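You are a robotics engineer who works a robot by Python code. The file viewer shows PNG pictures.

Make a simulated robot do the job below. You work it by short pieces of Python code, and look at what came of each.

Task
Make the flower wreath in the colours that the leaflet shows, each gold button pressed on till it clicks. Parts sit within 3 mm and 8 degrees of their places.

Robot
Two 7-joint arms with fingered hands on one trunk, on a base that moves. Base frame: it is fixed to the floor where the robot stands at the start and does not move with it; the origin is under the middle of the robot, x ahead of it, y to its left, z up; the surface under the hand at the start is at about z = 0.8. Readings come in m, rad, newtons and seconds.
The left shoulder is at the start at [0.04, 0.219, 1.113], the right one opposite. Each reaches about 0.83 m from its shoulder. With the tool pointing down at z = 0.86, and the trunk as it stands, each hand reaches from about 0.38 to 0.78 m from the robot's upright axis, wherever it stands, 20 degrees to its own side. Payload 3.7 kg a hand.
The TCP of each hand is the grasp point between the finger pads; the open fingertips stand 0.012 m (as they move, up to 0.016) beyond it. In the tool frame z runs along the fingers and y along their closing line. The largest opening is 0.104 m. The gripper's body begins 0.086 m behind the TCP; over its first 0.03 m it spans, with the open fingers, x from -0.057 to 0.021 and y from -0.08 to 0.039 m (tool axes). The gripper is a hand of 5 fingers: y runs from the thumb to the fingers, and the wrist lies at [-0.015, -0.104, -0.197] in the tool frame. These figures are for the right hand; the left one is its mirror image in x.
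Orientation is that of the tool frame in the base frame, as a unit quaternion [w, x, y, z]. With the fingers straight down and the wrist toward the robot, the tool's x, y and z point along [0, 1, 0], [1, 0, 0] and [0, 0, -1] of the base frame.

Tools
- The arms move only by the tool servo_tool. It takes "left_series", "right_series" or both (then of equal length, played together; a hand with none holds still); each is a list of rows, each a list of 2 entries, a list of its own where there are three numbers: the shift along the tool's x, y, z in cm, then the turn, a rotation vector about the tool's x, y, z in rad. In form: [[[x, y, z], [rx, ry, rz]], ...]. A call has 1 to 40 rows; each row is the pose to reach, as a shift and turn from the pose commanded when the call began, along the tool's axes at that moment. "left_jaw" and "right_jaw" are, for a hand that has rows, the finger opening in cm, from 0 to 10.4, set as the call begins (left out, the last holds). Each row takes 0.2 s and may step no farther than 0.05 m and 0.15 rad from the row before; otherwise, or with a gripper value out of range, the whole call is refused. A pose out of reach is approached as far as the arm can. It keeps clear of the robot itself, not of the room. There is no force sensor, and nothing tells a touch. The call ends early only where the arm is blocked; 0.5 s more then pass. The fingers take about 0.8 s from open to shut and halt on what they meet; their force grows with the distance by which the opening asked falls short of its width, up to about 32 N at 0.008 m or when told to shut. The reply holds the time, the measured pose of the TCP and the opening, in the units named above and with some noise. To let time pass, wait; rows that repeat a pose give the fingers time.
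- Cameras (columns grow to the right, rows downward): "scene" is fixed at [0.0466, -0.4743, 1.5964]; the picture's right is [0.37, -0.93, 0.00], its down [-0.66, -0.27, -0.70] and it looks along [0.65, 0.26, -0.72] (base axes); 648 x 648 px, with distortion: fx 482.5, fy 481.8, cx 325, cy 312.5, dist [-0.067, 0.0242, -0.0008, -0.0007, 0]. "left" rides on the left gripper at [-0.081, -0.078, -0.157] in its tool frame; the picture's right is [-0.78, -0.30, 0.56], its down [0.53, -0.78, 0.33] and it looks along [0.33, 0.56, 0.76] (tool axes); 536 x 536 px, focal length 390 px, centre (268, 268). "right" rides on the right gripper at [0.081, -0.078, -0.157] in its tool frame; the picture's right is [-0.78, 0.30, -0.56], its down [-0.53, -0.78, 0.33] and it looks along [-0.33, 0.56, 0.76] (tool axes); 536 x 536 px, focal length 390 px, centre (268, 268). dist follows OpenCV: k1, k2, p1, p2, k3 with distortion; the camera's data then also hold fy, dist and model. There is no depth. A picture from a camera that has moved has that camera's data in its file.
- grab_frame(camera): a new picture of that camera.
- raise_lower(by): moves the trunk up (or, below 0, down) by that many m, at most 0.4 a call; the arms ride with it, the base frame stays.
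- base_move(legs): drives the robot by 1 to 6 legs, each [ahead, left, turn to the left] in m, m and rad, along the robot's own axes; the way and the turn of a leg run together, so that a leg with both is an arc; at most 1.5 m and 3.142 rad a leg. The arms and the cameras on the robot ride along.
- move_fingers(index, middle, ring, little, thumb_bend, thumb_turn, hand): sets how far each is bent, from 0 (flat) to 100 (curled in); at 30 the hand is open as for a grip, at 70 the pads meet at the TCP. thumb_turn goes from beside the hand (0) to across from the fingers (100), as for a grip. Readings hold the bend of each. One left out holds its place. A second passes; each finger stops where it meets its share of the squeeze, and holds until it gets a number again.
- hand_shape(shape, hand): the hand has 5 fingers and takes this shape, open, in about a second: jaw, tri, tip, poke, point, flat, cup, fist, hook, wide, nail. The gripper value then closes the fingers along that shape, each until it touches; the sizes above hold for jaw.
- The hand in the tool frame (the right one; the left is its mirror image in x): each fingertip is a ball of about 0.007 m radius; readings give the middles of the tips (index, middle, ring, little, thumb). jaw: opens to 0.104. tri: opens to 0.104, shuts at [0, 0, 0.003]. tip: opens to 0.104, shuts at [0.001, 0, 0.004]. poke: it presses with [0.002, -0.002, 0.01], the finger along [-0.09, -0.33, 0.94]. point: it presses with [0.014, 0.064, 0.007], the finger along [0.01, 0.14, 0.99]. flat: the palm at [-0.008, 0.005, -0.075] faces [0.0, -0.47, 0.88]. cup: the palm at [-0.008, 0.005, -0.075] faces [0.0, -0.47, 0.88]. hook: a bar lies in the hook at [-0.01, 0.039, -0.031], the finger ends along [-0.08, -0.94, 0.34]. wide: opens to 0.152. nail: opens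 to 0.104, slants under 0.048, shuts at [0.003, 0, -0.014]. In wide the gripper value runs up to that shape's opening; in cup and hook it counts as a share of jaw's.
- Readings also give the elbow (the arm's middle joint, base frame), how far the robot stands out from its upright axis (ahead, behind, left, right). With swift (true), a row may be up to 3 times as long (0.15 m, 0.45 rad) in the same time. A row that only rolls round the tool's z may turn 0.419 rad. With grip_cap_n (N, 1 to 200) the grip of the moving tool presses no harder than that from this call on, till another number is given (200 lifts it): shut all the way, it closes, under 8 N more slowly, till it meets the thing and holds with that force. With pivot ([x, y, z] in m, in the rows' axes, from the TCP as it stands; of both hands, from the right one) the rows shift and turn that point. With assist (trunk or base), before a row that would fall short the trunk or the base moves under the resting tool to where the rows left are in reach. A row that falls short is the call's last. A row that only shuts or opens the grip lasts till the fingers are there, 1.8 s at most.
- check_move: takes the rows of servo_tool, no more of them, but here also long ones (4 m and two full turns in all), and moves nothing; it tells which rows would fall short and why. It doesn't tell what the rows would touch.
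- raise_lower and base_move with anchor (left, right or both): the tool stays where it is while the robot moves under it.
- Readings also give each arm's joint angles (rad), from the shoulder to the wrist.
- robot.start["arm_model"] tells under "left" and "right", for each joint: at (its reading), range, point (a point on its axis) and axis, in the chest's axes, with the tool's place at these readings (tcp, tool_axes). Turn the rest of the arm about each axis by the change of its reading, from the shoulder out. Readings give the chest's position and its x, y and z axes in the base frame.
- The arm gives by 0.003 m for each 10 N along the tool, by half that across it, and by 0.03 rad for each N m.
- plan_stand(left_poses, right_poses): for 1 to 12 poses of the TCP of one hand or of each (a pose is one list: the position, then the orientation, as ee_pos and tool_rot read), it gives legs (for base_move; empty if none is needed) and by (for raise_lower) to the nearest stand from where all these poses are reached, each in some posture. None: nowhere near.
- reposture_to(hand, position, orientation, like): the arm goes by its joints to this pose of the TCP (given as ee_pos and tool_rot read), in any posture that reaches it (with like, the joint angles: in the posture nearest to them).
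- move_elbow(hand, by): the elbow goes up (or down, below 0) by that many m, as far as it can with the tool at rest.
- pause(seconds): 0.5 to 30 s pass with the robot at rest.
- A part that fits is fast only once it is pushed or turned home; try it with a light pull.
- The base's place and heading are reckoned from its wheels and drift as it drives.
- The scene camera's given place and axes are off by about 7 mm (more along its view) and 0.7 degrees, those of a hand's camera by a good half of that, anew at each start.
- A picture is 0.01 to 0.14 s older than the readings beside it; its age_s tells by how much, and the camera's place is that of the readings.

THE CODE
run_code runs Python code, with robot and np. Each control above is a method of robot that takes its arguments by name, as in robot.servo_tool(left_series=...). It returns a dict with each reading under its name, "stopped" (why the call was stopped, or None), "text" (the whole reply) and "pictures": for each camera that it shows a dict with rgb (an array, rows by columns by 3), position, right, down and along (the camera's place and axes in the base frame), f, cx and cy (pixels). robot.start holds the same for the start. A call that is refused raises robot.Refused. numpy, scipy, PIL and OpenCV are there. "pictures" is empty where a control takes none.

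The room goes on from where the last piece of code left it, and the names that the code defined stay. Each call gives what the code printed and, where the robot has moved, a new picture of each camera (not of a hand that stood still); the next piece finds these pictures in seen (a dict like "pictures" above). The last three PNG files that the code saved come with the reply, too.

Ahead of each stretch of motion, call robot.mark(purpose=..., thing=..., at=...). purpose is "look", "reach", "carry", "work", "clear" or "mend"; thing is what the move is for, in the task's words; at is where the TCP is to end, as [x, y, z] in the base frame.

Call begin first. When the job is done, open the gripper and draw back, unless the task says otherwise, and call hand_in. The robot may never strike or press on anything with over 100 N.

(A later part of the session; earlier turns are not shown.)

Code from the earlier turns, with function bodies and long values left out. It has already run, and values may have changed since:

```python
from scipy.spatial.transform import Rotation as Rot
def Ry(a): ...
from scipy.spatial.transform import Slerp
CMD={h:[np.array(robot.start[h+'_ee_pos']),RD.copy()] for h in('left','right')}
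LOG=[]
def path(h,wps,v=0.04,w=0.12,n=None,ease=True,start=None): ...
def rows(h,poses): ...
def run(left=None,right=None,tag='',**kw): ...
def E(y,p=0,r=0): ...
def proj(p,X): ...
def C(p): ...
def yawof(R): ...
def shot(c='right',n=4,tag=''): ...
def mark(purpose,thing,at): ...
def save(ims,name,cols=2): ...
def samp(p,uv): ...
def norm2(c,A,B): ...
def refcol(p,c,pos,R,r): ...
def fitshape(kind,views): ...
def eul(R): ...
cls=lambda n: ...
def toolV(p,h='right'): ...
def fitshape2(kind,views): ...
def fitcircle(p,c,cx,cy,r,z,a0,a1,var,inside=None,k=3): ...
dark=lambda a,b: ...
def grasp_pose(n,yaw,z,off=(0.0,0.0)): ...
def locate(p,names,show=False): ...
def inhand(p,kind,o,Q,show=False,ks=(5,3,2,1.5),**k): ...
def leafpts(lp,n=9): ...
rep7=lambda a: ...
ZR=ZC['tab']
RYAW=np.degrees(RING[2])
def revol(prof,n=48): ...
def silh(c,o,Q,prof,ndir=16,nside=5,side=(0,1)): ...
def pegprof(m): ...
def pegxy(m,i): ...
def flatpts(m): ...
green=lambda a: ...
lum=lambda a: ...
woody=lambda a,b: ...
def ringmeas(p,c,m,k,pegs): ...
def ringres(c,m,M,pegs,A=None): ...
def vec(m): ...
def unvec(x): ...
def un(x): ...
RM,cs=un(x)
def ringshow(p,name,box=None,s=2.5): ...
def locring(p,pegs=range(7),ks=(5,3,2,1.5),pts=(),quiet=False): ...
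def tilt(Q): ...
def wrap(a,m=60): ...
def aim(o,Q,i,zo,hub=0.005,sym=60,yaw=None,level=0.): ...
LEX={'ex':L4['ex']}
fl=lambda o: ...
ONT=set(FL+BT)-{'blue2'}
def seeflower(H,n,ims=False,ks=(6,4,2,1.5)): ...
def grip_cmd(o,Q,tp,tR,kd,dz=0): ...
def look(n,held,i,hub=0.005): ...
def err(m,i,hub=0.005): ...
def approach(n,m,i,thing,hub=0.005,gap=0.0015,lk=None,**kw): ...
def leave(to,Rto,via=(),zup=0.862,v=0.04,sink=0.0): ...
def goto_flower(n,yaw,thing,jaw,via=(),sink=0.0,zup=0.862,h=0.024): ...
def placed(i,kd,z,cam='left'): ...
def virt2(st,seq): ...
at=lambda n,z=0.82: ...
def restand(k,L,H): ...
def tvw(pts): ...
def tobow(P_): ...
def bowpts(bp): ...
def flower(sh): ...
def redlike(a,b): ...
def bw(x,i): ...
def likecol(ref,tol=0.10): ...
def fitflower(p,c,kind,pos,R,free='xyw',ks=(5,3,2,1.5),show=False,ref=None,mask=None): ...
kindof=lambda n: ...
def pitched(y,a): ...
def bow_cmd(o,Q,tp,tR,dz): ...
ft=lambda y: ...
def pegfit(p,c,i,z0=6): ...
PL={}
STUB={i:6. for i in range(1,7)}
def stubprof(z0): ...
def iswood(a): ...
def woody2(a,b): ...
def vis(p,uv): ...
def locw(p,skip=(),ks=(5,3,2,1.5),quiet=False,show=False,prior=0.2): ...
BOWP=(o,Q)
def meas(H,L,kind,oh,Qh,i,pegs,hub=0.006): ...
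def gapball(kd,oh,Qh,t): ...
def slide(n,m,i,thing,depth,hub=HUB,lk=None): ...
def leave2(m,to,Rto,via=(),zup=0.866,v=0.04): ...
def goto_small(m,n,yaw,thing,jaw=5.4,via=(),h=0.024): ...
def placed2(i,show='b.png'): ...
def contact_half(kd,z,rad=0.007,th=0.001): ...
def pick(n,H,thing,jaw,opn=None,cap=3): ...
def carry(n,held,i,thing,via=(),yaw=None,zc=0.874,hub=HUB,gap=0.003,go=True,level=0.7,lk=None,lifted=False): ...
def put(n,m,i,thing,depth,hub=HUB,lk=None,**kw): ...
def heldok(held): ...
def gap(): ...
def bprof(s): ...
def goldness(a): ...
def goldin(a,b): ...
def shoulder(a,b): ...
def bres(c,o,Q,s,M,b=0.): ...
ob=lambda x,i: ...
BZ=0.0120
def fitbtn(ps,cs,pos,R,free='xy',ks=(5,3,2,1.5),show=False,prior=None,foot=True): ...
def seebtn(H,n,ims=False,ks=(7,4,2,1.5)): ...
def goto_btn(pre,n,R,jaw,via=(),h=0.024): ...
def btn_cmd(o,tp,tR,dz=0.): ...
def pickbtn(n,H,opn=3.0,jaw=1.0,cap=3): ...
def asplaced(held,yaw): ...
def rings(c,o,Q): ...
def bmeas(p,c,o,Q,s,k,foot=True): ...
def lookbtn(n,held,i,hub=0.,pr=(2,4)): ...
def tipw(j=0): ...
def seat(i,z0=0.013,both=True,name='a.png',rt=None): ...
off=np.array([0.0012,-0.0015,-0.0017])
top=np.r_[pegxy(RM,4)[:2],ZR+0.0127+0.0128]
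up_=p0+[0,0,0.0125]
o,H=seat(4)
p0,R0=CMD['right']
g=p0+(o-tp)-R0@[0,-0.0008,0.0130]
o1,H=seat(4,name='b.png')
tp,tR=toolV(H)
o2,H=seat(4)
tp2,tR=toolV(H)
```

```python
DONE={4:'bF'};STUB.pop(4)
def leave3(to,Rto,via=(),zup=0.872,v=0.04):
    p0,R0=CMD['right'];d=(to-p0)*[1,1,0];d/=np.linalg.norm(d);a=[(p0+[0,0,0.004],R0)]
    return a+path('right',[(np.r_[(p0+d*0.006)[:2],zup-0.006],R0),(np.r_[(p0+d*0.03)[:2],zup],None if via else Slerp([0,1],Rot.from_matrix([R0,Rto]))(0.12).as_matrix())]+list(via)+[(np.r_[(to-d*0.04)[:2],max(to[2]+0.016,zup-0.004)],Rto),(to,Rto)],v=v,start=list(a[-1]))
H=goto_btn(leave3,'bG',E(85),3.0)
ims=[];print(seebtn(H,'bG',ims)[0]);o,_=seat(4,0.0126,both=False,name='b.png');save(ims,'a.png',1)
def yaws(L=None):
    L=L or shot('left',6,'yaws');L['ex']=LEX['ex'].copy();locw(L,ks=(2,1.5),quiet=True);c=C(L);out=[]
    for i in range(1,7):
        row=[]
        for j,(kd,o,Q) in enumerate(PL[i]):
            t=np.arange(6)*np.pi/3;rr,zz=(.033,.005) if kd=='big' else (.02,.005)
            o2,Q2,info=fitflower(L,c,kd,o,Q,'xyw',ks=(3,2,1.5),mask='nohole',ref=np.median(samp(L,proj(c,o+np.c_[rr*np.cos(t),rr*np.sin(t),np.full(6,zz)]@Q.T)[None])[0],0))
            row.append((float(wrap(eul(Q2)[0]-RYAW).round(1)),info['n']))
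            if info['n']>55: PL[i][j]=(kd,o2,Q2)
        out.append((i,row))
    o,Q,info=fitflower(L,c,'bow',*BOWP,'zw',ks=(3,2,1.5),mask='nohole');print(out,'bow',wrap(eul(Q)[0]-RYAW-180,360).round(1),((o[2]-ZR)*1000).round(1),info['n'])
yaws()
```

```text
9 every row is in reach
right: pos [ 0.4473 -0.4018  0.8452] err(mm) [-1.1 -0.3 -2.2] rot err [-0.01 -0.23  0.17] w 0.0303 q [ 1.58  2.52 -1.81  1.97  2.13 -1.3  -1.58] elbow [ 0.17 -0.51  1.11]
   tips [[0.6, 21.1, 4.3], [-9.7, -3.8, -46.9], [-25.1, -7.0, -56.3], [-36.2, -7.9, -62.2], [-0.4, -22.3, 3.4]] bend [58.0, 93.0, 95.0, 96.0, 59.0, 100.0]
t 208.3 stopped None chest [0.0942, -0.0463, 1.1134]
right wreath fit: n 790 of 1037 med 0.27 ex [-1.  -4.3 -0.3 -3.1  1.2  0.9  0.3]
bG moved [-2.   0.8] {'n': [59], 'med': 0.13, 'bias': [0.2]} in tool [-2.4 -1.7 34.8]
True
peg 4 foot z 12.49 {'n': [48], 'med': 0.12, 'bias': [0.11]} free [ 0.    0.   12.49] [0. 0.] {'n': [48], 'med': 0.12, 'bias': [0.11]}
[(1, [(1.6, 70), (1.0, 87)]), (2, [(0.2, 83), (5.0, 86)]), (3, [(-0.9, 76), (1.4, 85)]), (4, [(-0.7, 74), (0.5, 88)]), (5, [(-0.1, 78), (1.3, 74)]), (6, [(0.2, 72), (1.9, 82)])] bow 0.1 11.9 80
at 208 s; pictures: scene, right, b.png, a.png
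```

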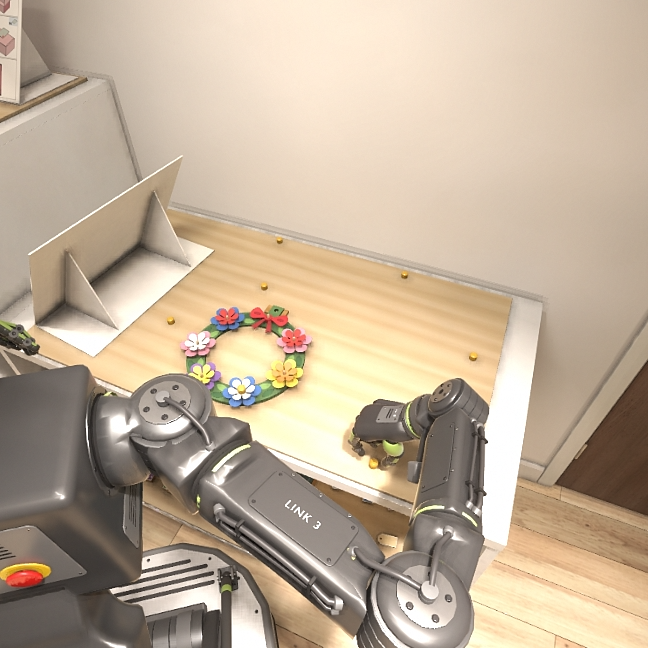

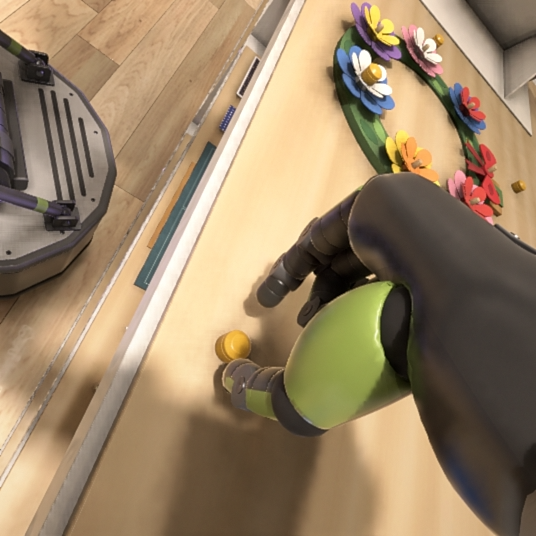

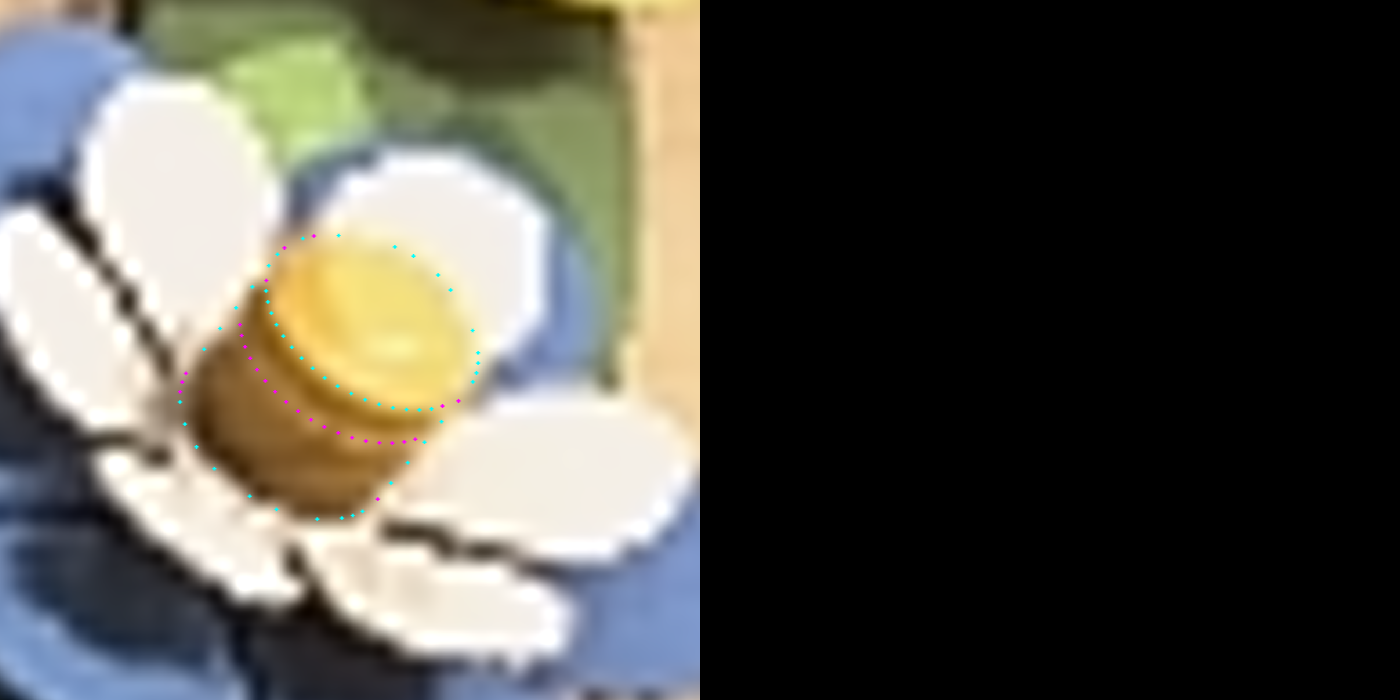

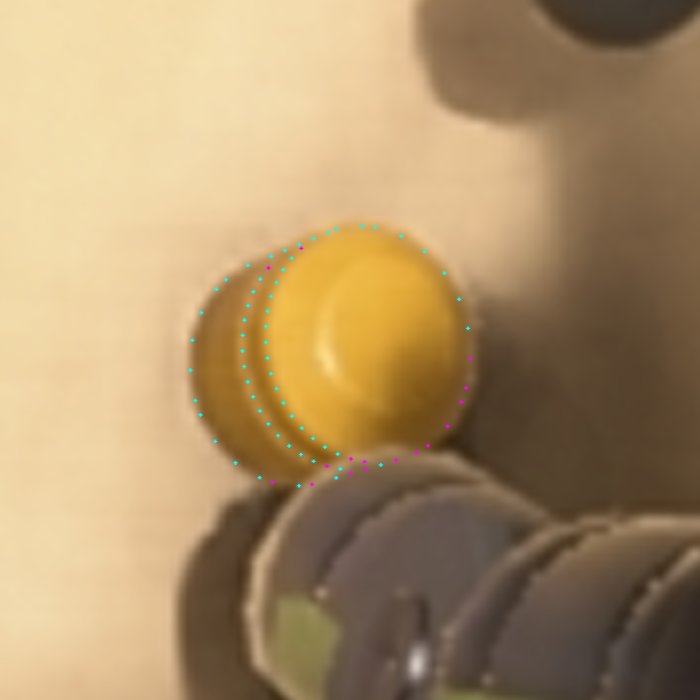

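```python
held=pickbtn('bG',H,opn=None,jaw=1.1,cap=2.5);print(held[0],gap())
if held is not None and gap()<30.5 and np.abs(held[0][:2]).max()<0.0025:
    ONT.discard('bG');held=asplaced(held,88.5);m=carry('bG',held,5,'gold button',yaw=88.5,hub=0.,gap=0.0025,lk=lookbtn)
```

```text
right wreath fit: n 788 of 1037 med 0.26 ex [-0.9 -4.2  0.  -2.8  1.2  0.9  0.3]
bG moved [0.1 0.1] {'n': [59], 'med': 0.13, 'bias': [0.18]} in tool [-2.3 -1.8 34.6]
right: pos [ 0.4494 -0.4025  0.8237] err(mm) [-1.3  0.5 -1.1] rot err [-0.01 -0.23  0.17] w 0.0303 q [ 1.61  2.51 -1.88  1.94  2.1  -1.26 -1.61] elbow [ 0.18 -0.51  1.1 ]
   tips [[0.6, 21.1, 4.3], [-9.7, -3.8, -46.9], [-25.1, -7.0, -56.3], [-36.2, -7.9, -62.2], [-0.4, -22.3, 3.4]] bend [58.0, 93.0, 95.0, 96.0, 59.0, 100.0]
t 209.2 stopped None chest [0.0942, -0.0463, 1.1134]
right wreath fit: n 814 of 1096 med 0.29 ex [-0.9 -2.9  0.2 -4.1  2.5 -0.4  0.4]
bG moved [0.1 0. ] {'n': [59], 'med': 0.21, 'bias': [0.43]} in tool [ 0.  -1.3 13.1]
correct [-0.1 -0.8 -1.1]
right: pos [ 0.4498 -0.4023  0.8231] err(mm) [-0.9  1.4 -0.8] rot err [-0.01 -0.23  0.17] w 0.015 q [ 1.61  2.5  -1.89  1.94  2.1  -1.26 -1.61] elbow [ 0.18 -0.51  1.1 ]
   tips [[-0.5, 14.2, 3.9], [-8.7, -3.8, -47.5], [-24.3, -7.5, -55.2], [-36.2, -8.4, -61.1], [0.0, -14.3, 2.6]] bend [64.0, 93.0, 95.0, 96.0, 64.0, 100.0]
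t 210.3 stopped None chest [0.0942, -0.0463, 1.1134]
right wreath fit: n 806 of 1094 med 0.29 ex [-1.  -4.7  0.3 -5.6  2.9  1.2  0.4]
bG moved [-0.   0.9] {'n': [47], 'med': 0.15, 'bias': [0.2]} in tool [ 0.9 -0.3 12.2]
[ 0.0009 -0.0003  0.0122] 28.5
12 yaw 88.5 every row is in reach
right: pos [ 0.5615 -0.1765  0.8573] err(mm) [-1.2  0.5  1.7] rot err [ 0.23 -0.23 -0.34] w 0.0145 q [ 1.46  1.84 -1.68  2.12  1.96 -0.88 -0.86] elbow [ 0.38 -0.49  1.11]
   tips [[0.3, 12.7, 3.9], [-9.1, -2.7, -52.4], [-25.3, -6.6, -60.5], [-36.5, -8.0, -66.2], [-0.1, -14.3, 1.9]] bend [65.0, 96.0, 98.0, 99.0, 64.0, 100.0]
t 213.8 stopped None chest [0.0954, -0.0457, 1.1097]
right wreath fit: n 687 of 804 med 0.23 ex [ 0.4 -1.9  0.5 -3.3  0.7 -1.9  0.4]
left wreath fit: n 1102 of 1262 med 0.17 ex [-0.3 -0.2 -0.8 -1.   1.1  1.8  0.2]
by grip: foot-peg [-1.98  2.65  5.08] tilt [ 0.1 -0.2]
stereo: foot-peg [-1.93  1.87  5.09] tilt [0.1 1.3] {'n': [45, 29], 'med': 0.26, 'bias': [0.29, 0.1]} in hand [ 0.8 -1.1 12.2]
at 214 s; pictures: scene, right, a.png
```

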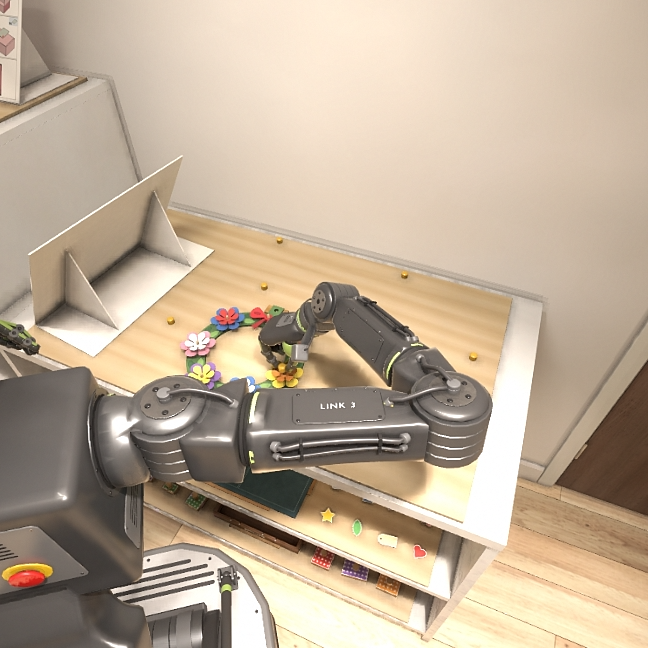

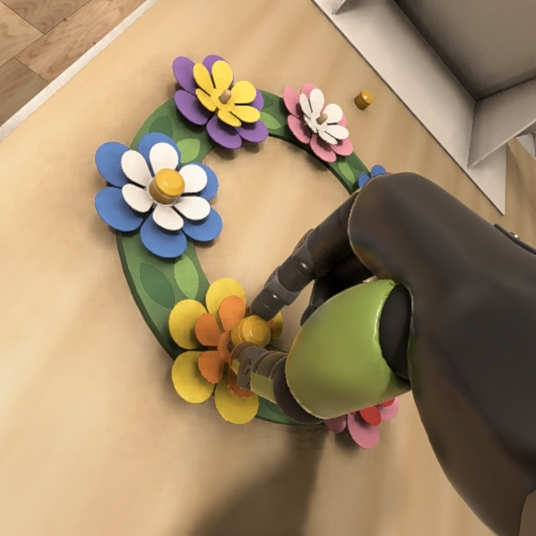

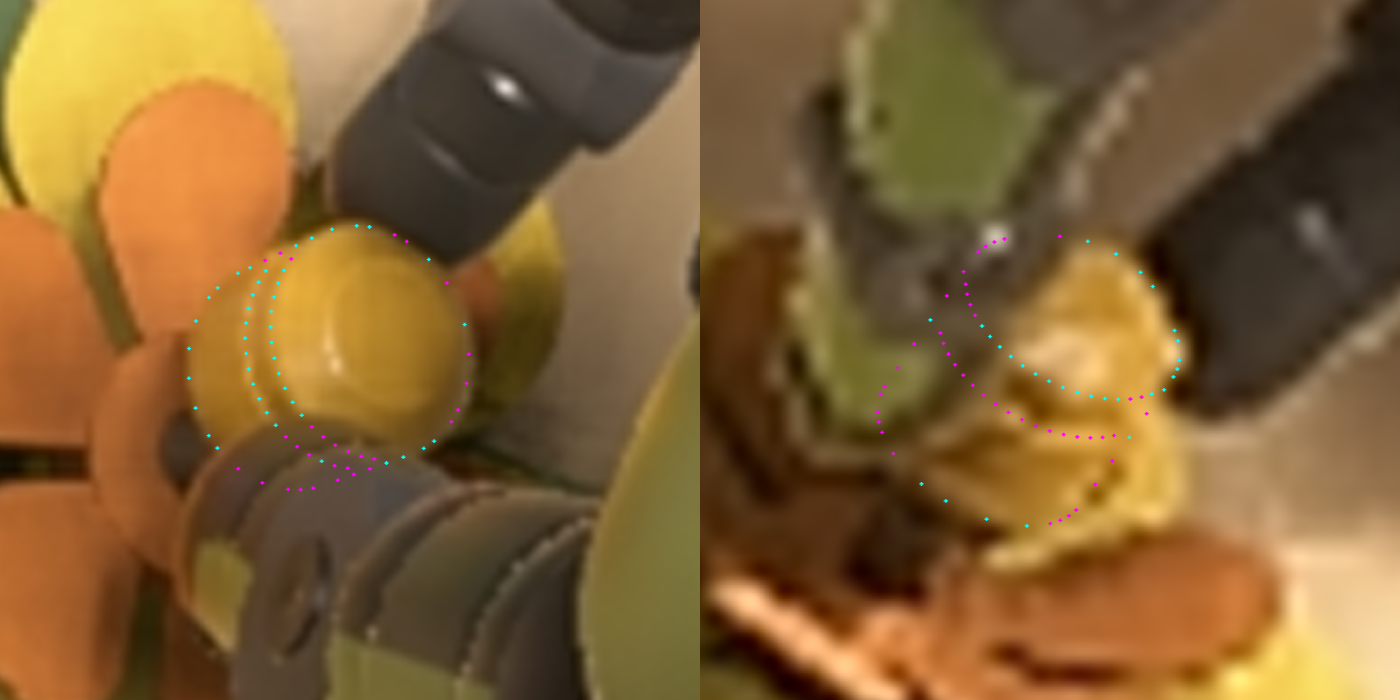

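```python
m=put('bG',m,5,'gold button',0.0055,0.,lk=lookbtn,level=0.5)
```

```text
right: pos [ 0.5653 -0.1778  0.8534] err(mm) [0.6 1.2 1.4] rot err [ 0.06  0.05 -0.15] w 0.0145 q [ 1.46  1.84 -1.7   2.1   1.99 -0.87 -0.9 ] elbow [ 0.39 -0.49  1.12]
   tips [[0.3, 12.7, 3.9], [-9.1, -2.7, -52.4], [-25.3, -6.6, -60.5], [-36.5, -8.0, -66.2], [-0.1, -14.3, 1.9]] bend [65.0, 96.0, 98.0, 99.0, 64.0, 100.0]
t 214.5 stopped None chest [0.0955, -0.0458, 1.1096]
right wreath fit: n 714 of 796 med 0.22 ex [-0.5 -3.2 -0.5 -2.5  0.9  1.   0.3]
left wreath fit: n 1100 of 1261 med 0.17 ex [-0.3 -0.2 -0.9 -1.1  1.1  1.8  0.2]
by grip: foot-peg [-0.28  0.24  1.5 ] tilt [0.3 0.7]
stereo: foot-peg [-0.2   0.09  1.65] tilt [-0.4  0.9] {'n': [46, 30], 'med': 0.25, 'bias': [0.37, 0.03]} in hand [ 0.7 -1.2 12. ]
right: pos [ 0.5652 -0.1789  0.8449] err(mm) [0.3 0.2 0.1] rot err [ 0.06  0.05 -0.15] w 0.0145 q [ 1.45  1.83 -1.72  2.09  1.99 -0.85 -0.92] elbow [ 0.39 -0.49  1.11]
   tips [[0.3, 12.7, 3.9], [-9.1, -2.7, -52.4], [-25.3, -6.6, -60.5], [-36.5, -8.0, -66.2], [-0.1, -14.3, 1.9]] bend [65.0, 96.0, 98.0, 99.0, 64.0, 100.0]
t 215.8 stopped None chest [0.0954, -0.0457, 1.1097]
right wreath fit: n 692 of 794 med 0.24 ex [-0.8 -3.1 -0.7 -6.   2.5 -0.6  0.4]
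left wreath fit: n 1097 of 1259 med 0.17 ex [-0.4 -0.3 -0.8 -1.1  1.3  1.7  0.2]
by grip: foot-peg [ 0.07 -0.71 -5.79] tilt [-0.5  1. ]
stereo: foot-peg [ 0.05 -0.97 -5.83] tilt [-0.3  2.4] {'n': [47, 31], 'med': 0.22, 'bias': [0.42, -0.01]} in hand [ 0.7 -1.5 12. ]
at 216 s; pictures: scene, right, a.png
```

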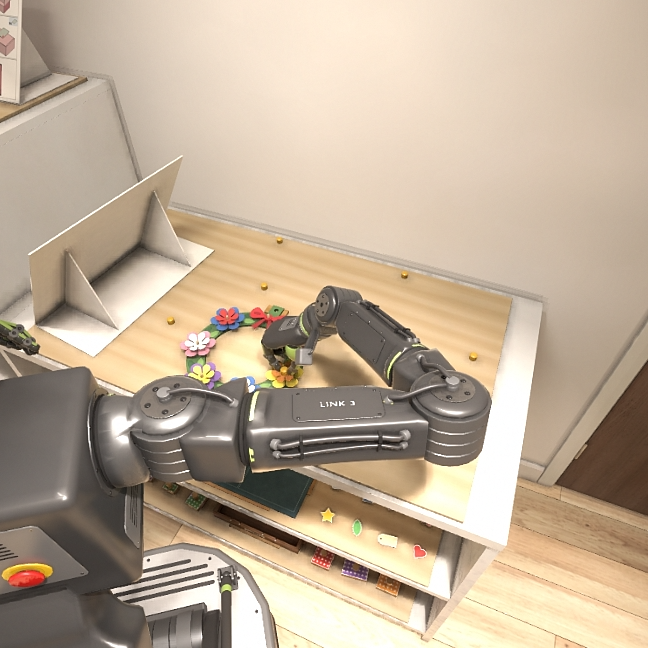

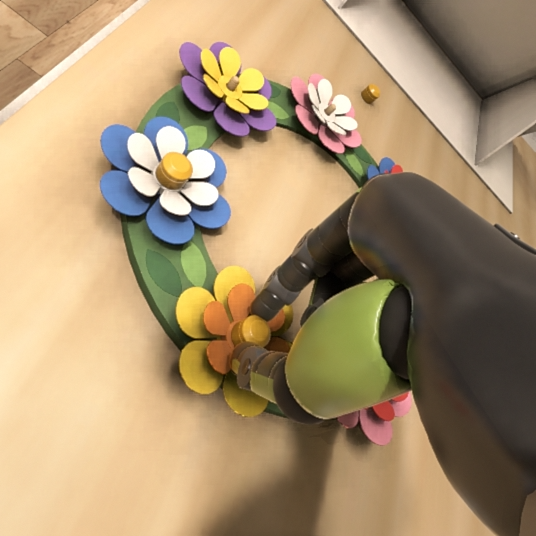

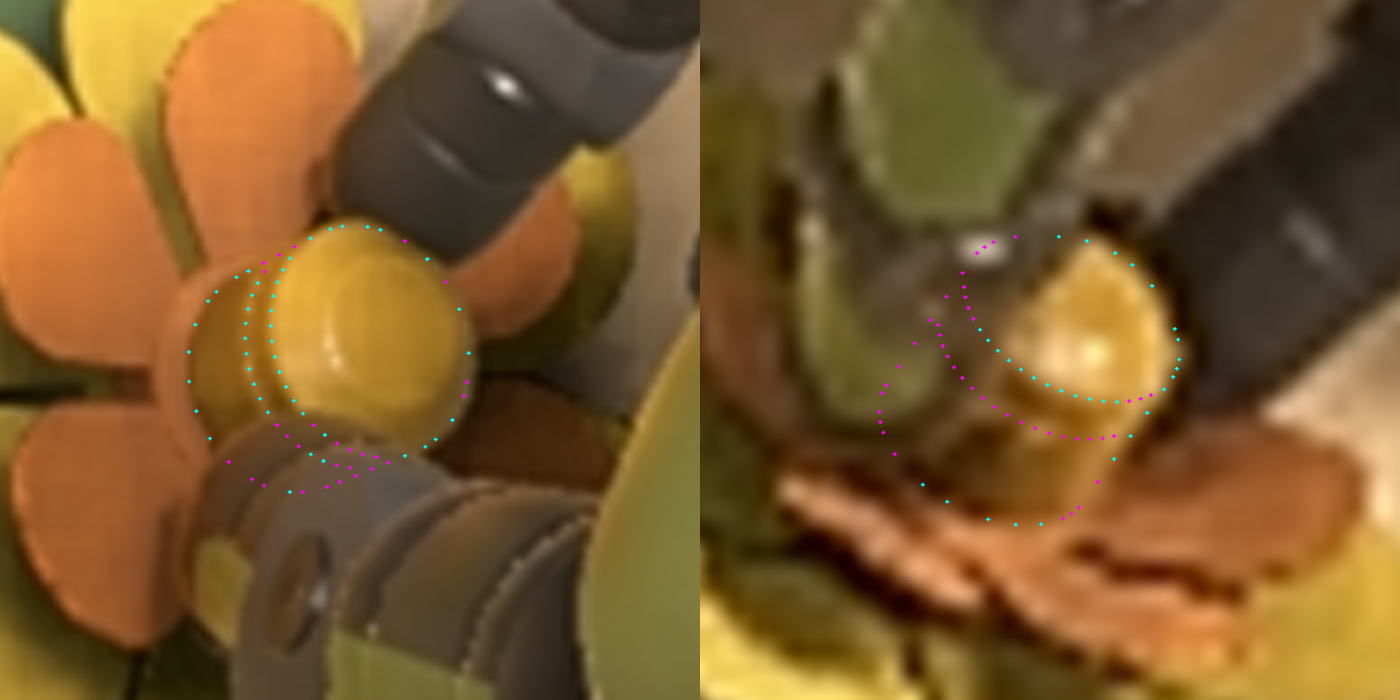

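```python
def lastH(tag='over peg'): return [p for p in LOG if tag in p['tag'] and p['cam']=='right' and 'ex' in p][-1]
def over(i,m,Ru=None,jaw=2.4):
    p0,R0=CMD['right'];Ru=E(yawof(R0)) if Ru is None else Ru;off=p0-toolV(lastH())[0];top=np.r_[pegxy(RM,i)[:2],ZR+0.0135+0.0128]
    g=top+[0,0,0.007+0.002]-Ru@[0,0.0185+0.0005,0.0035]+off
    pl=[(p0+[0,0,0.0005],R0),(p0+[0,0,0.003],R0)]+path('right',[(np.r_[p0[:2]*.7+g[:2]*.3,g[2]-0.002],Ru),(g,Ru)],n=2,start=[p0+[0,0,0.003],R0])
    mark('reach','gold button',g);run(right=pl,right_jaw=jaw,grip_cap_n=200)
    o,H=seat(i,0.0135,name='b.png');tp,tR=toolV(H);e=tp+tR@tipw()-np.r_[pegxy(RM,i)[:2],o[2]+.0128];print('index ball over button top',(e*1000).round(1));return o,e,CMD['right'][0]-tp
def press(i,o,e,off,extra=0.0065):
    p0,R0=CMD['right'];d=-(e+R0@[0,0.0005,0])*[1,1,0];p1=p0+d*0.8-[0,0,e[2]-0.007];g=p1-[0,0,0.001+extra];mark('work','gold button',g)
    top=np.r_[pegxy(RM,i)[:2],ZR+0.0125+0.0128];h=top+[0,0,0.002]-R0@[0,-0.0008,0.0035]+off;up_=p1+[0,0,0.002]
    pl=[(p1+[0,0,0.0005],R0),((p1+g)/2,R0),(g,R0),(g,R0),((p1+g)/2,R0),(up_,R0),(np.r_[h[:2]*.75+p1[:2]*.25,up_[2]-0.0005],R0),(h,R0)]
    run(right=pl);o,H=seat(i,0.0125);tp,tR=toolV(H);print('foot in tool',(tR.T@(o-tp)*1000).round(1));return o,tp
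def pull(i,o,tp):
    p0,R0=CMD['right'];g=p0+(o-tp)-R0@[0,-0.0008,0.0125];g[:2]=p0[:2]+(g-p0)[:2]*0.7;mark('work','gold button',g)
    run(right=[((p0+g)/2,R0),(g,R0),(g,R0),(g,R0),(g,R0),(g+[0,0,0.0025],R0),(g+[0,0,0.005],R0)],right_jaw=1.0,grip_cap_n=1.5)
    o2,H=seat(i,0.0125);tp2,tR=toolV(H);print('after pull: foot in tool',(tR.T@(o2-tp2)*1000).round(1),'gap',gap());return o2
o,e,off=over(5,m)
if np.hypot(*e[:2])<0.004 and abs(o[2]-ZR-0.0135)<0.001: o,tp=press(5,o,e,off)
```

```text
right: pos [ 0.5645 -0.1988  0.8585] err(mm) [ 0.8 -0.3  1.3] rot err [ 0.34 -0.23 -0.15] w 0.0221 q [ 1.46  1.89 -1.68  2.09  2.02 -0.92 -0.96] elbow [ 0.37 -0.5   1.12]
   tips [[-0.3, 19.3, 3.7], [-7.9, -4.5, -47.1], [-24.4, -6.9, -55.7], [-36.6, -8.0, -61.4], [0.3, -19.4, 3.3]] bend [60.0, 93.0, 95.0, 96.0, 61.0, 100.0]
t 217.9 stopped None chest [0.0953, -0.046, 1.1096]
peg 5 foot z 13.76 {'n': [51, 30], 'med': 0.3, 'bias': [0.19, 0.24]} free [ 0.07 -0.28 13.76] [0.3 0.6] {'n': [59, 30], 'med': 0.2, 'bias': [0.11, 0.19]}
index ball over button top [0.3 0.3 9.2]
right: pos [ 0.5639 -0.1799  0.8479] err(mm) [-0.3 -1.2 -0.6] rot err [ 0.11 -0.   -0.03] w 0.0221 q [ 1.43  1.84 -1.69  2.1   1.98 -0.86 -0.9 ] elbow [ 0.39 -0.49  1.12]
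   tips [[-0.1, 19.9, 5.1], [-7.9, -4.5, -47.1], [-24.4, -6.9, -55.7], [-36.6, -8.0, -61.4], [0.0, -19.6, 3.0]] bend [59.0, 93.0, 95.0, 96.0, 61.0, 100.0]
t 219.9 stopped None chest [0.0957, -0.0456, 1.1096]
peg 5 foot z 12.22 {'n': [43, 32], 'med': 0.36, 'bias': [0.29, 0.26]} free [ 0.26 -0.25 12.44] [-1.  -0.4] {'n': [53, 36], 'med': 0.24, 'bias': [0.39, 0.19]}
foot in tool [-0.9 -0.9 16.7]
at 220 s; pictures: scene, right, b.png, a.png
```

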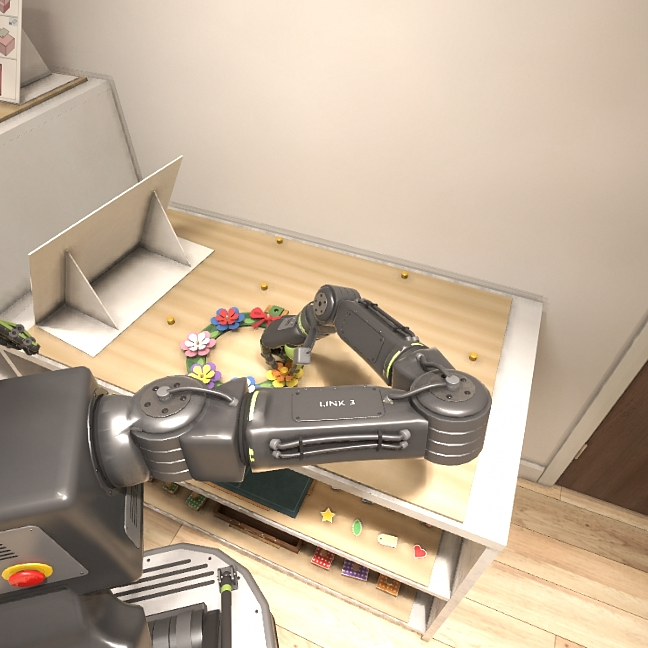

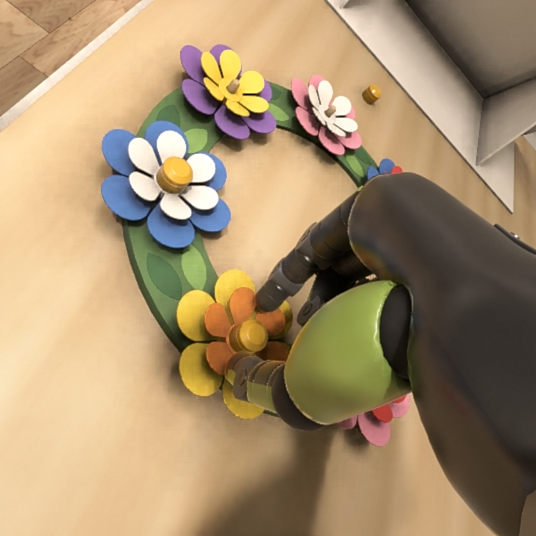

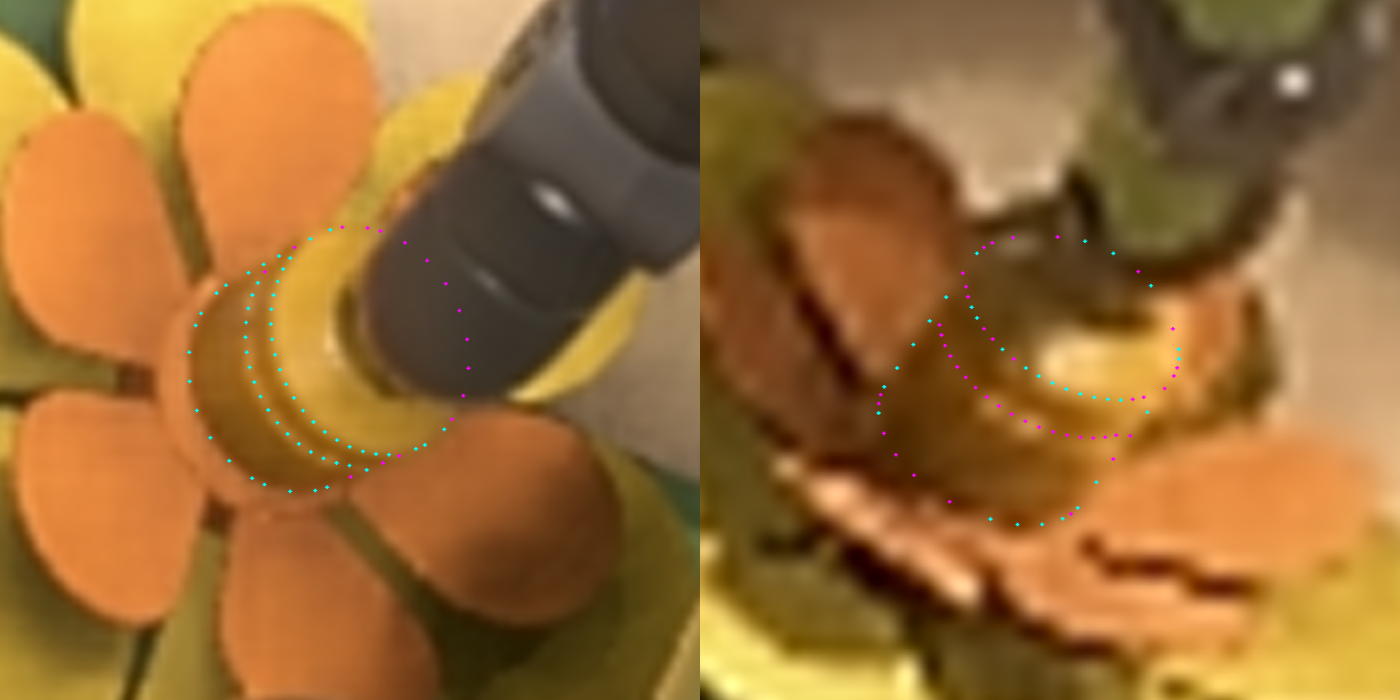

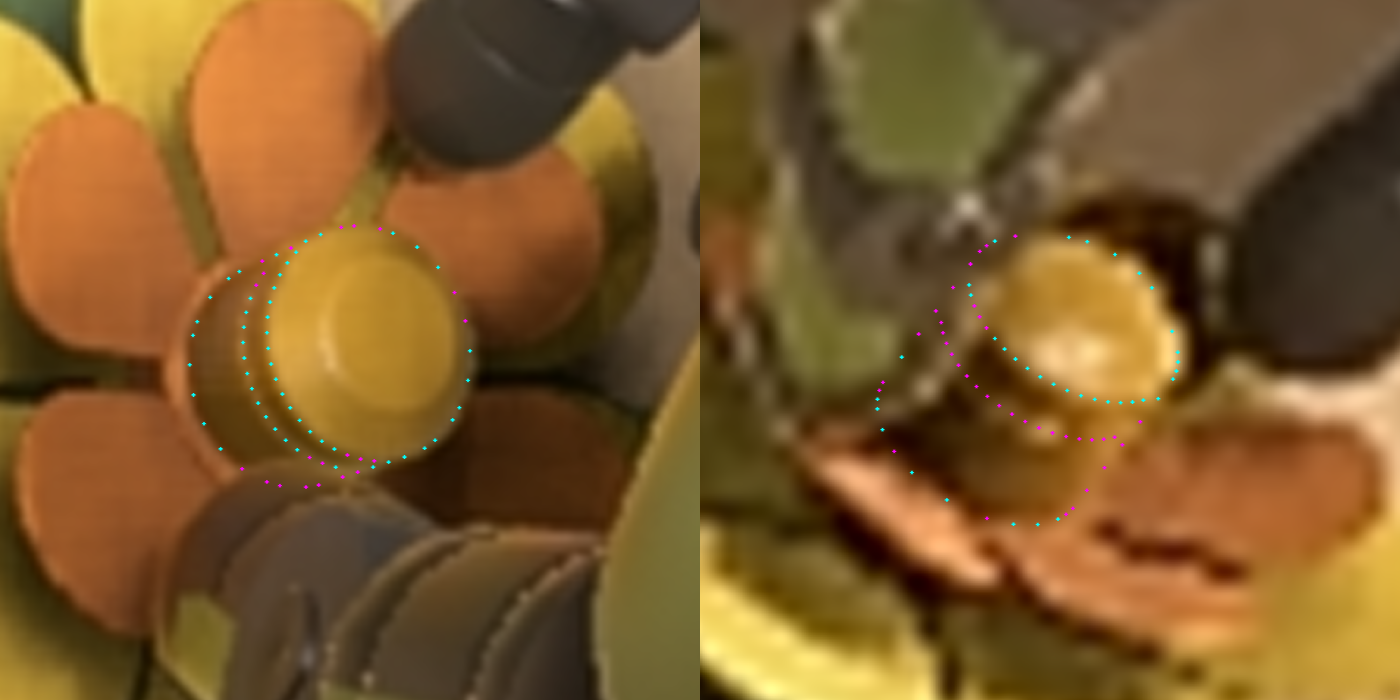

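```python
def pull(i,o,tp,z=0.0131):
    p0,R0=CMD['right'];g=p0+(o-tp)-R0@[0,-0.0008,z];g[:2]=p0[:2]+(g-p0)[:2]*0.7;mark('work','gold button',g)
    run(right=[(p0*.8+g*.2,R0),(p0*.45+g*.55,R0),(g,R0),(g,R0),(g,R0),(g+[0,0,0.0025],R0),(g+[0,0,0.005],R0)],right_jaw=1.0,grip_cap_n=1.5)
    o2,H=seat(i,0.0125);tp2,tR=toolV(H);print('after pull: foot in tool',(tR.T@(o2-tp2)*1000).round(1),'gap',gap());return o2
o2=pull(5,o,tp)
if o2[2]-ZR<0.0131:
    DONE[5]='bG';STUB.pop(5);H=goto_btn(leave3,'bE',E(45),3.0)
    if H is not None:
        ims=[];print(seebtn(H,'bE',ims)[0]);o,_=seat(5,0.0126,both=False,name='b.png');save(ims,'c.png',1);yaws()
```

```text
right: pos [ 0.5636 -0.178   0.85  ] err(mm) [-1.3  0.8  0.1] rot err [ 0.23 -0.12 -0.03] w 0.0115 q [ 1.43  1.84 -1.68  2.11  1.98 -0.86 -0.9 ] elbow [ 0.39 -0.49  1.12]
   tips [[1.2, 9.4, 4.5], [-8.1, -2.5, -50.3], [-24.9, -6.3, -57.6], [-36.9, -7.9, -63.8], [-0.3, -13.9, 1.8]] bend [67.0, 95.0, 97.0, 98.0, 64.0, 100.0]
t 221.8 stopped None chest [0.0955, -0.0456, 1.1096]
peg 5 foot z 12.38 {'n': [28, 25], 'med': 0.44, 'bias': [-0.26, 0.42]} free [ 0.47 -0.48 12.39] [-1.4  0.1] {'n': [39, 21], 'med': 0.22, 'bias': [0.58, 0.33]}
after pull: foot in tool [-0.9 -1.6 18.4] gap 23.3
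12 every row is in reach
right: pos [ 0.76   -0.5276  0.8472] err(mm) [ 0.5 -2.3 -0.2] rot err [ 0.21 -0.09 -0.14] w 0.0296 q [ 1.48  1.54 -2.02  0.43  2.73 -1.25 -1.52] elbow [ 0.46 -0.44  1.1 ]
   tips [[0.4, 21.4, 4.2], [-8.1, -3.7, -46.7], [-24.9, -7.2, -55.3], [-35.9, -8.2, -62.1], [-0.2, -23.3, 3.0]] bend [58.0, 93.0, 95.0, 96.0, 58.0, 100.0]
t 225.4 stopped None chest [0.0975, -0.0456, 1.1107]
bE moved [ 1.3 -1.2] {'n': [66], 'med': 0.09, 'bias': [0.01]} in tool [-0.4  0.4 35.5]
True
peg 5 foot z 12.55 {'n': [33], 'med': 0.12, 'bias': [0.03]} free [ 0.    0.   12.55] [0. 0.] {'n': [33], 'med': 0.12, 'bias': [0.03]}
[(1, [(1.6, 71), (1.1, 84)]), (2, [(0.3, 83), (5.0, 84)]), (3, [(-0.8, 75), (1.3, 84)]), (4, [(-0.7, 75), (0.4, 86)]), (5, [(-0.6, 78), (-1.3, 83)]), (6, [(0.6, 69), (1.6, 79)])] bow 0.2 11.8 87
at 225 s; pictures: scene, right, a.png, b.png, c.png
```

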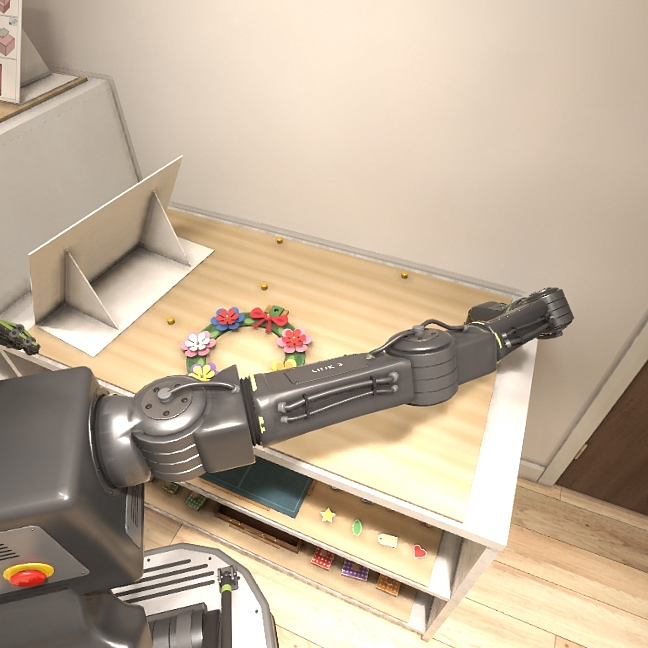

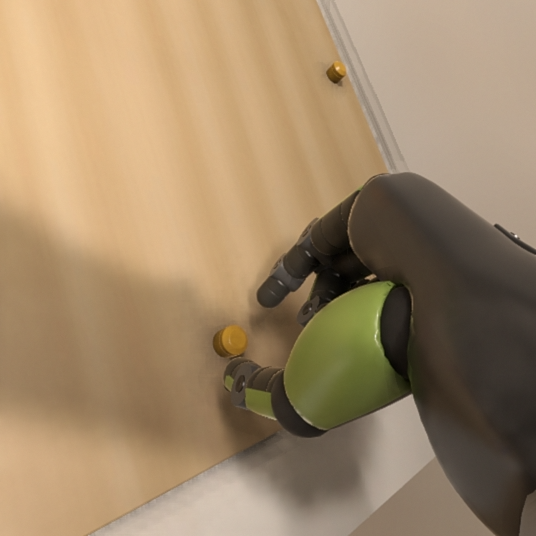

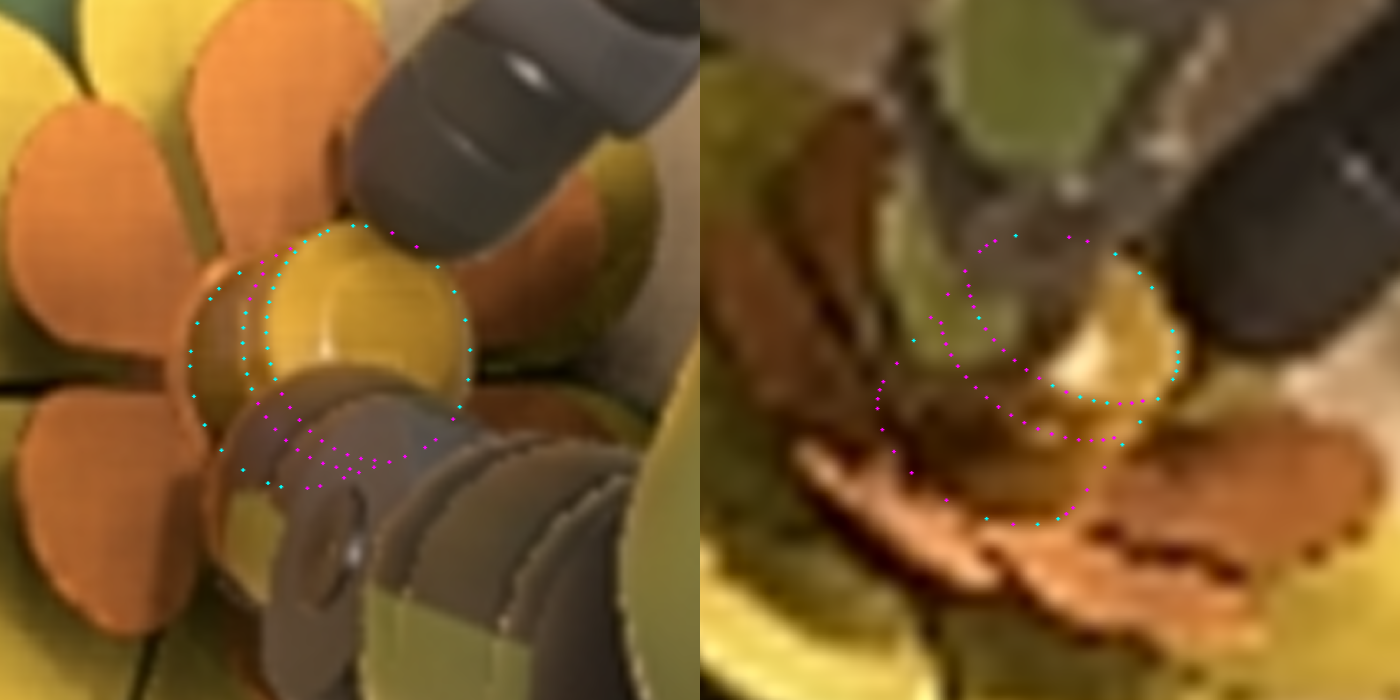

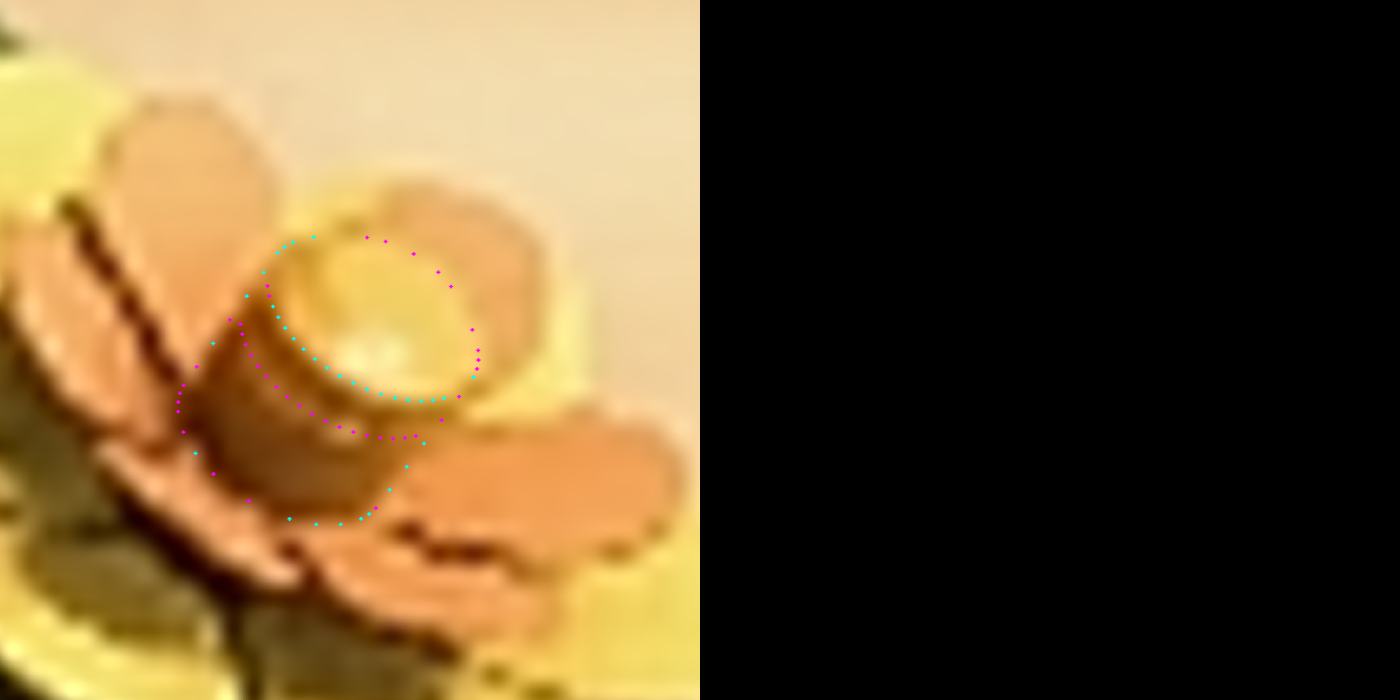

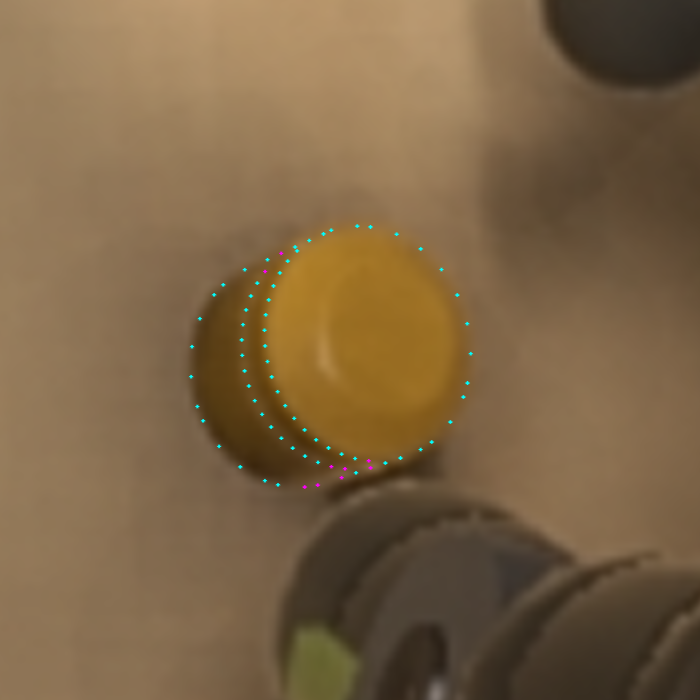

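```python
def btn_cmd(o,tp,tR,dz=0.,Rn=None):
    R0=CMD['right'][1];Rn=R0 if Rn is None else Rn;want=o-(Rn@R0.T@tR)@[0,-0.0005,0.0035]+[0,0,BZ-0.0035+dz];return CMD['right'][0]+want-tp,Rn
def pickbtn(n,H,opn=None,jaw=1.1,cap=2.5,Rn=None):
    ok,o,tp,tR=seebtn(H,n)
    if not ok: print('NOT SEEN WELL');return
    g,Rg=btn_cmd(o,tp,tR,Rn=Rn);pl=path('right',[(g+[0,0,0.012],Rg),(g,Rg)],v=0.009,w=0.1);r=robot.check_move(right_series=rows('right',pl))
    if 'every row' not in r['text']: print(r['text']);return
    mark('reach','gold button',g);run(right=pl,**({} if opn is None else dict(right_jaw=opn)));H=shot(n=3,tag=n+' down')
    ims=[];ok,o,tp,tR=seebtn(H,n,ims);oh=tR.T@(o+[0,0,BZ-0.0035]-tp)
    if not ok or np.abs(oh[:2]).max()>0.004: print('CHECK');save(ims,'a.png',1);return
    g,Rg=btn_cmd(o,tp,tR);d=g-CMD['right'][0];g=CMD['right'][0]+d*np.where(np.abs(d)<0.0005,0,0.8);print('correct',(d*1000).round(1))
    run(right=[(g,Rg)]*3,right_jaw=jaw,grip_cap_n=cap);H=shot(n=4,tag=n+' shut')
    ok,o,tp,tR=seebtn(H,n,ims,ks=(4,2,1.5));save(ims,'a.png')
    return tR.T@(o-tp),tR.T@np.eye(3)
held=pickbtn('bE',H,Rn=E(32));print(held,gap())
if held is not None and gap()<30.5 and np.abs(held[0][:2]).max()<0.0025:
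    ONT.discard('bE');held=asplaced(held,28.5);m=carry('bE',held,6,'gold button',yaw=28.5,hub=0.,gap=0.002,lk=lookbtn)
```

```text
bE moved [-0. -0.] {'n': [66], 'med': 0.09, 'bias': [0.01]} in tool [-0.4  0.4 35.5]
right: pos [ 0.7596 -0.5248  0.8236] err(mm) [-0.8  0.2 -0.3] rot err [ 0.2  -0.11 -0.12] w 0.0296 q [ 1.52  1.68 -1.98  0.74  2.57 -0.95 -1.24] elbow [ 0.43 -0.46  1.1 ]
   tips [[0.4, 21.4, 4.2], [-8.1, -3.7, -46.7], [-24.9, -7.2, -55.3], [-35.9, -8.2, -62.1], [-0.2, -23.3, 3.0]] bend [58.0, 93.0, 95.0, 96.0, 58.0, 100.0]
t 226.8 stopped None chest [0.0974, -0.0457, 1.1107]
bE moved [-0.4  0.8] {'n': [56], 'med': 0.19, 'bias': [-0.03]} in tool [-1.6 -0.1 12.8]
correct [ 1.2 -1.1 -0.8]
right: pos [ 0.7597 -0.5262  0.8228] err(mm) [-1.7 -0.3 -0.5] rot err [ 0.2  -0.11 -0.12] w 0.0158 q [ 1.52  1.67 -1.99  0.73  2.58 -0.96 -1.24] elbow [ 0.43 -0.46  1.1 ]
   tips [[0.6, 13.6, 2.9], [-8.4, -3.2, -48.5], [-24.8, -7.4, -56.9], [-36.9, -8.2, -62.7], [-0.1, -15.4, 3.7]] bend [65.0, 94.0, 96.0, 97.0, 63.0, 100.0]
t 227.9 stopped None chest [0.0974, -0.0457, 1.1107]
bE moved [-0.5  0.7] {'n': [48], 'med': 0.17, 'bias': [0.14]} in tool [ 0.  -1.4 11.6]
(array([ 0.    , -0.0014,  0.0116]), array([[-0.5296,  0.8482,  0.    ],
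       [ 0.8482,  0.5296,  0.0034],
       [ 0.0029,  0.0018, -1.    ]])) 28.999999999999996
15 yaw 28.5 every row is in reach
right: pos [ 0.6524 -0.1586  0.8545] err(mm) [ 0.1  0.1 -0. ] rot err [ 0.26 -0.02  0.02] w 0.0146 q [ 1.18  1.69 -1.42  2.18  0.99 -0.85  0.85] elbow [ 0.43 -0.46  1.12]
   tips [[1.1, 11.9, 4.2], [-7.7, -2.7, -52.3], [-25.6, -6.0, -59.8], [-35.6, -7.2, -66.3], [-0.1, -15.4, 3.7]] bend [65.0, 96.0, 98.0, 99.0, 64.0, 100.0]
t 232.0 stopped None chest [0.0956, -0.0448, 1.11]
right wreath fit: n 410 of 480 med 0.18 ex [-2.8 -2.4 -2.6 -8.8  3.2  2.   0.2]
left wreath fit: n 1076 of 1230 med 0.17 ex [-1.5 -0.8 -1.2 -1.9  1.6  3.9  0.2]
by grip: foot-peg [-1.67  1.99  3.96] tilt [0.3 0. ]
stereo: foot-peg [-1.27  1.27  2.49] tilt [1.4 0.9] {'n': [36, 36], 'med': 0.25, 'bias': [0.61, 0.02]} in hand [-0.8 -1.3 13.1]
at 232 s; pictures: scene, right, a.png
```

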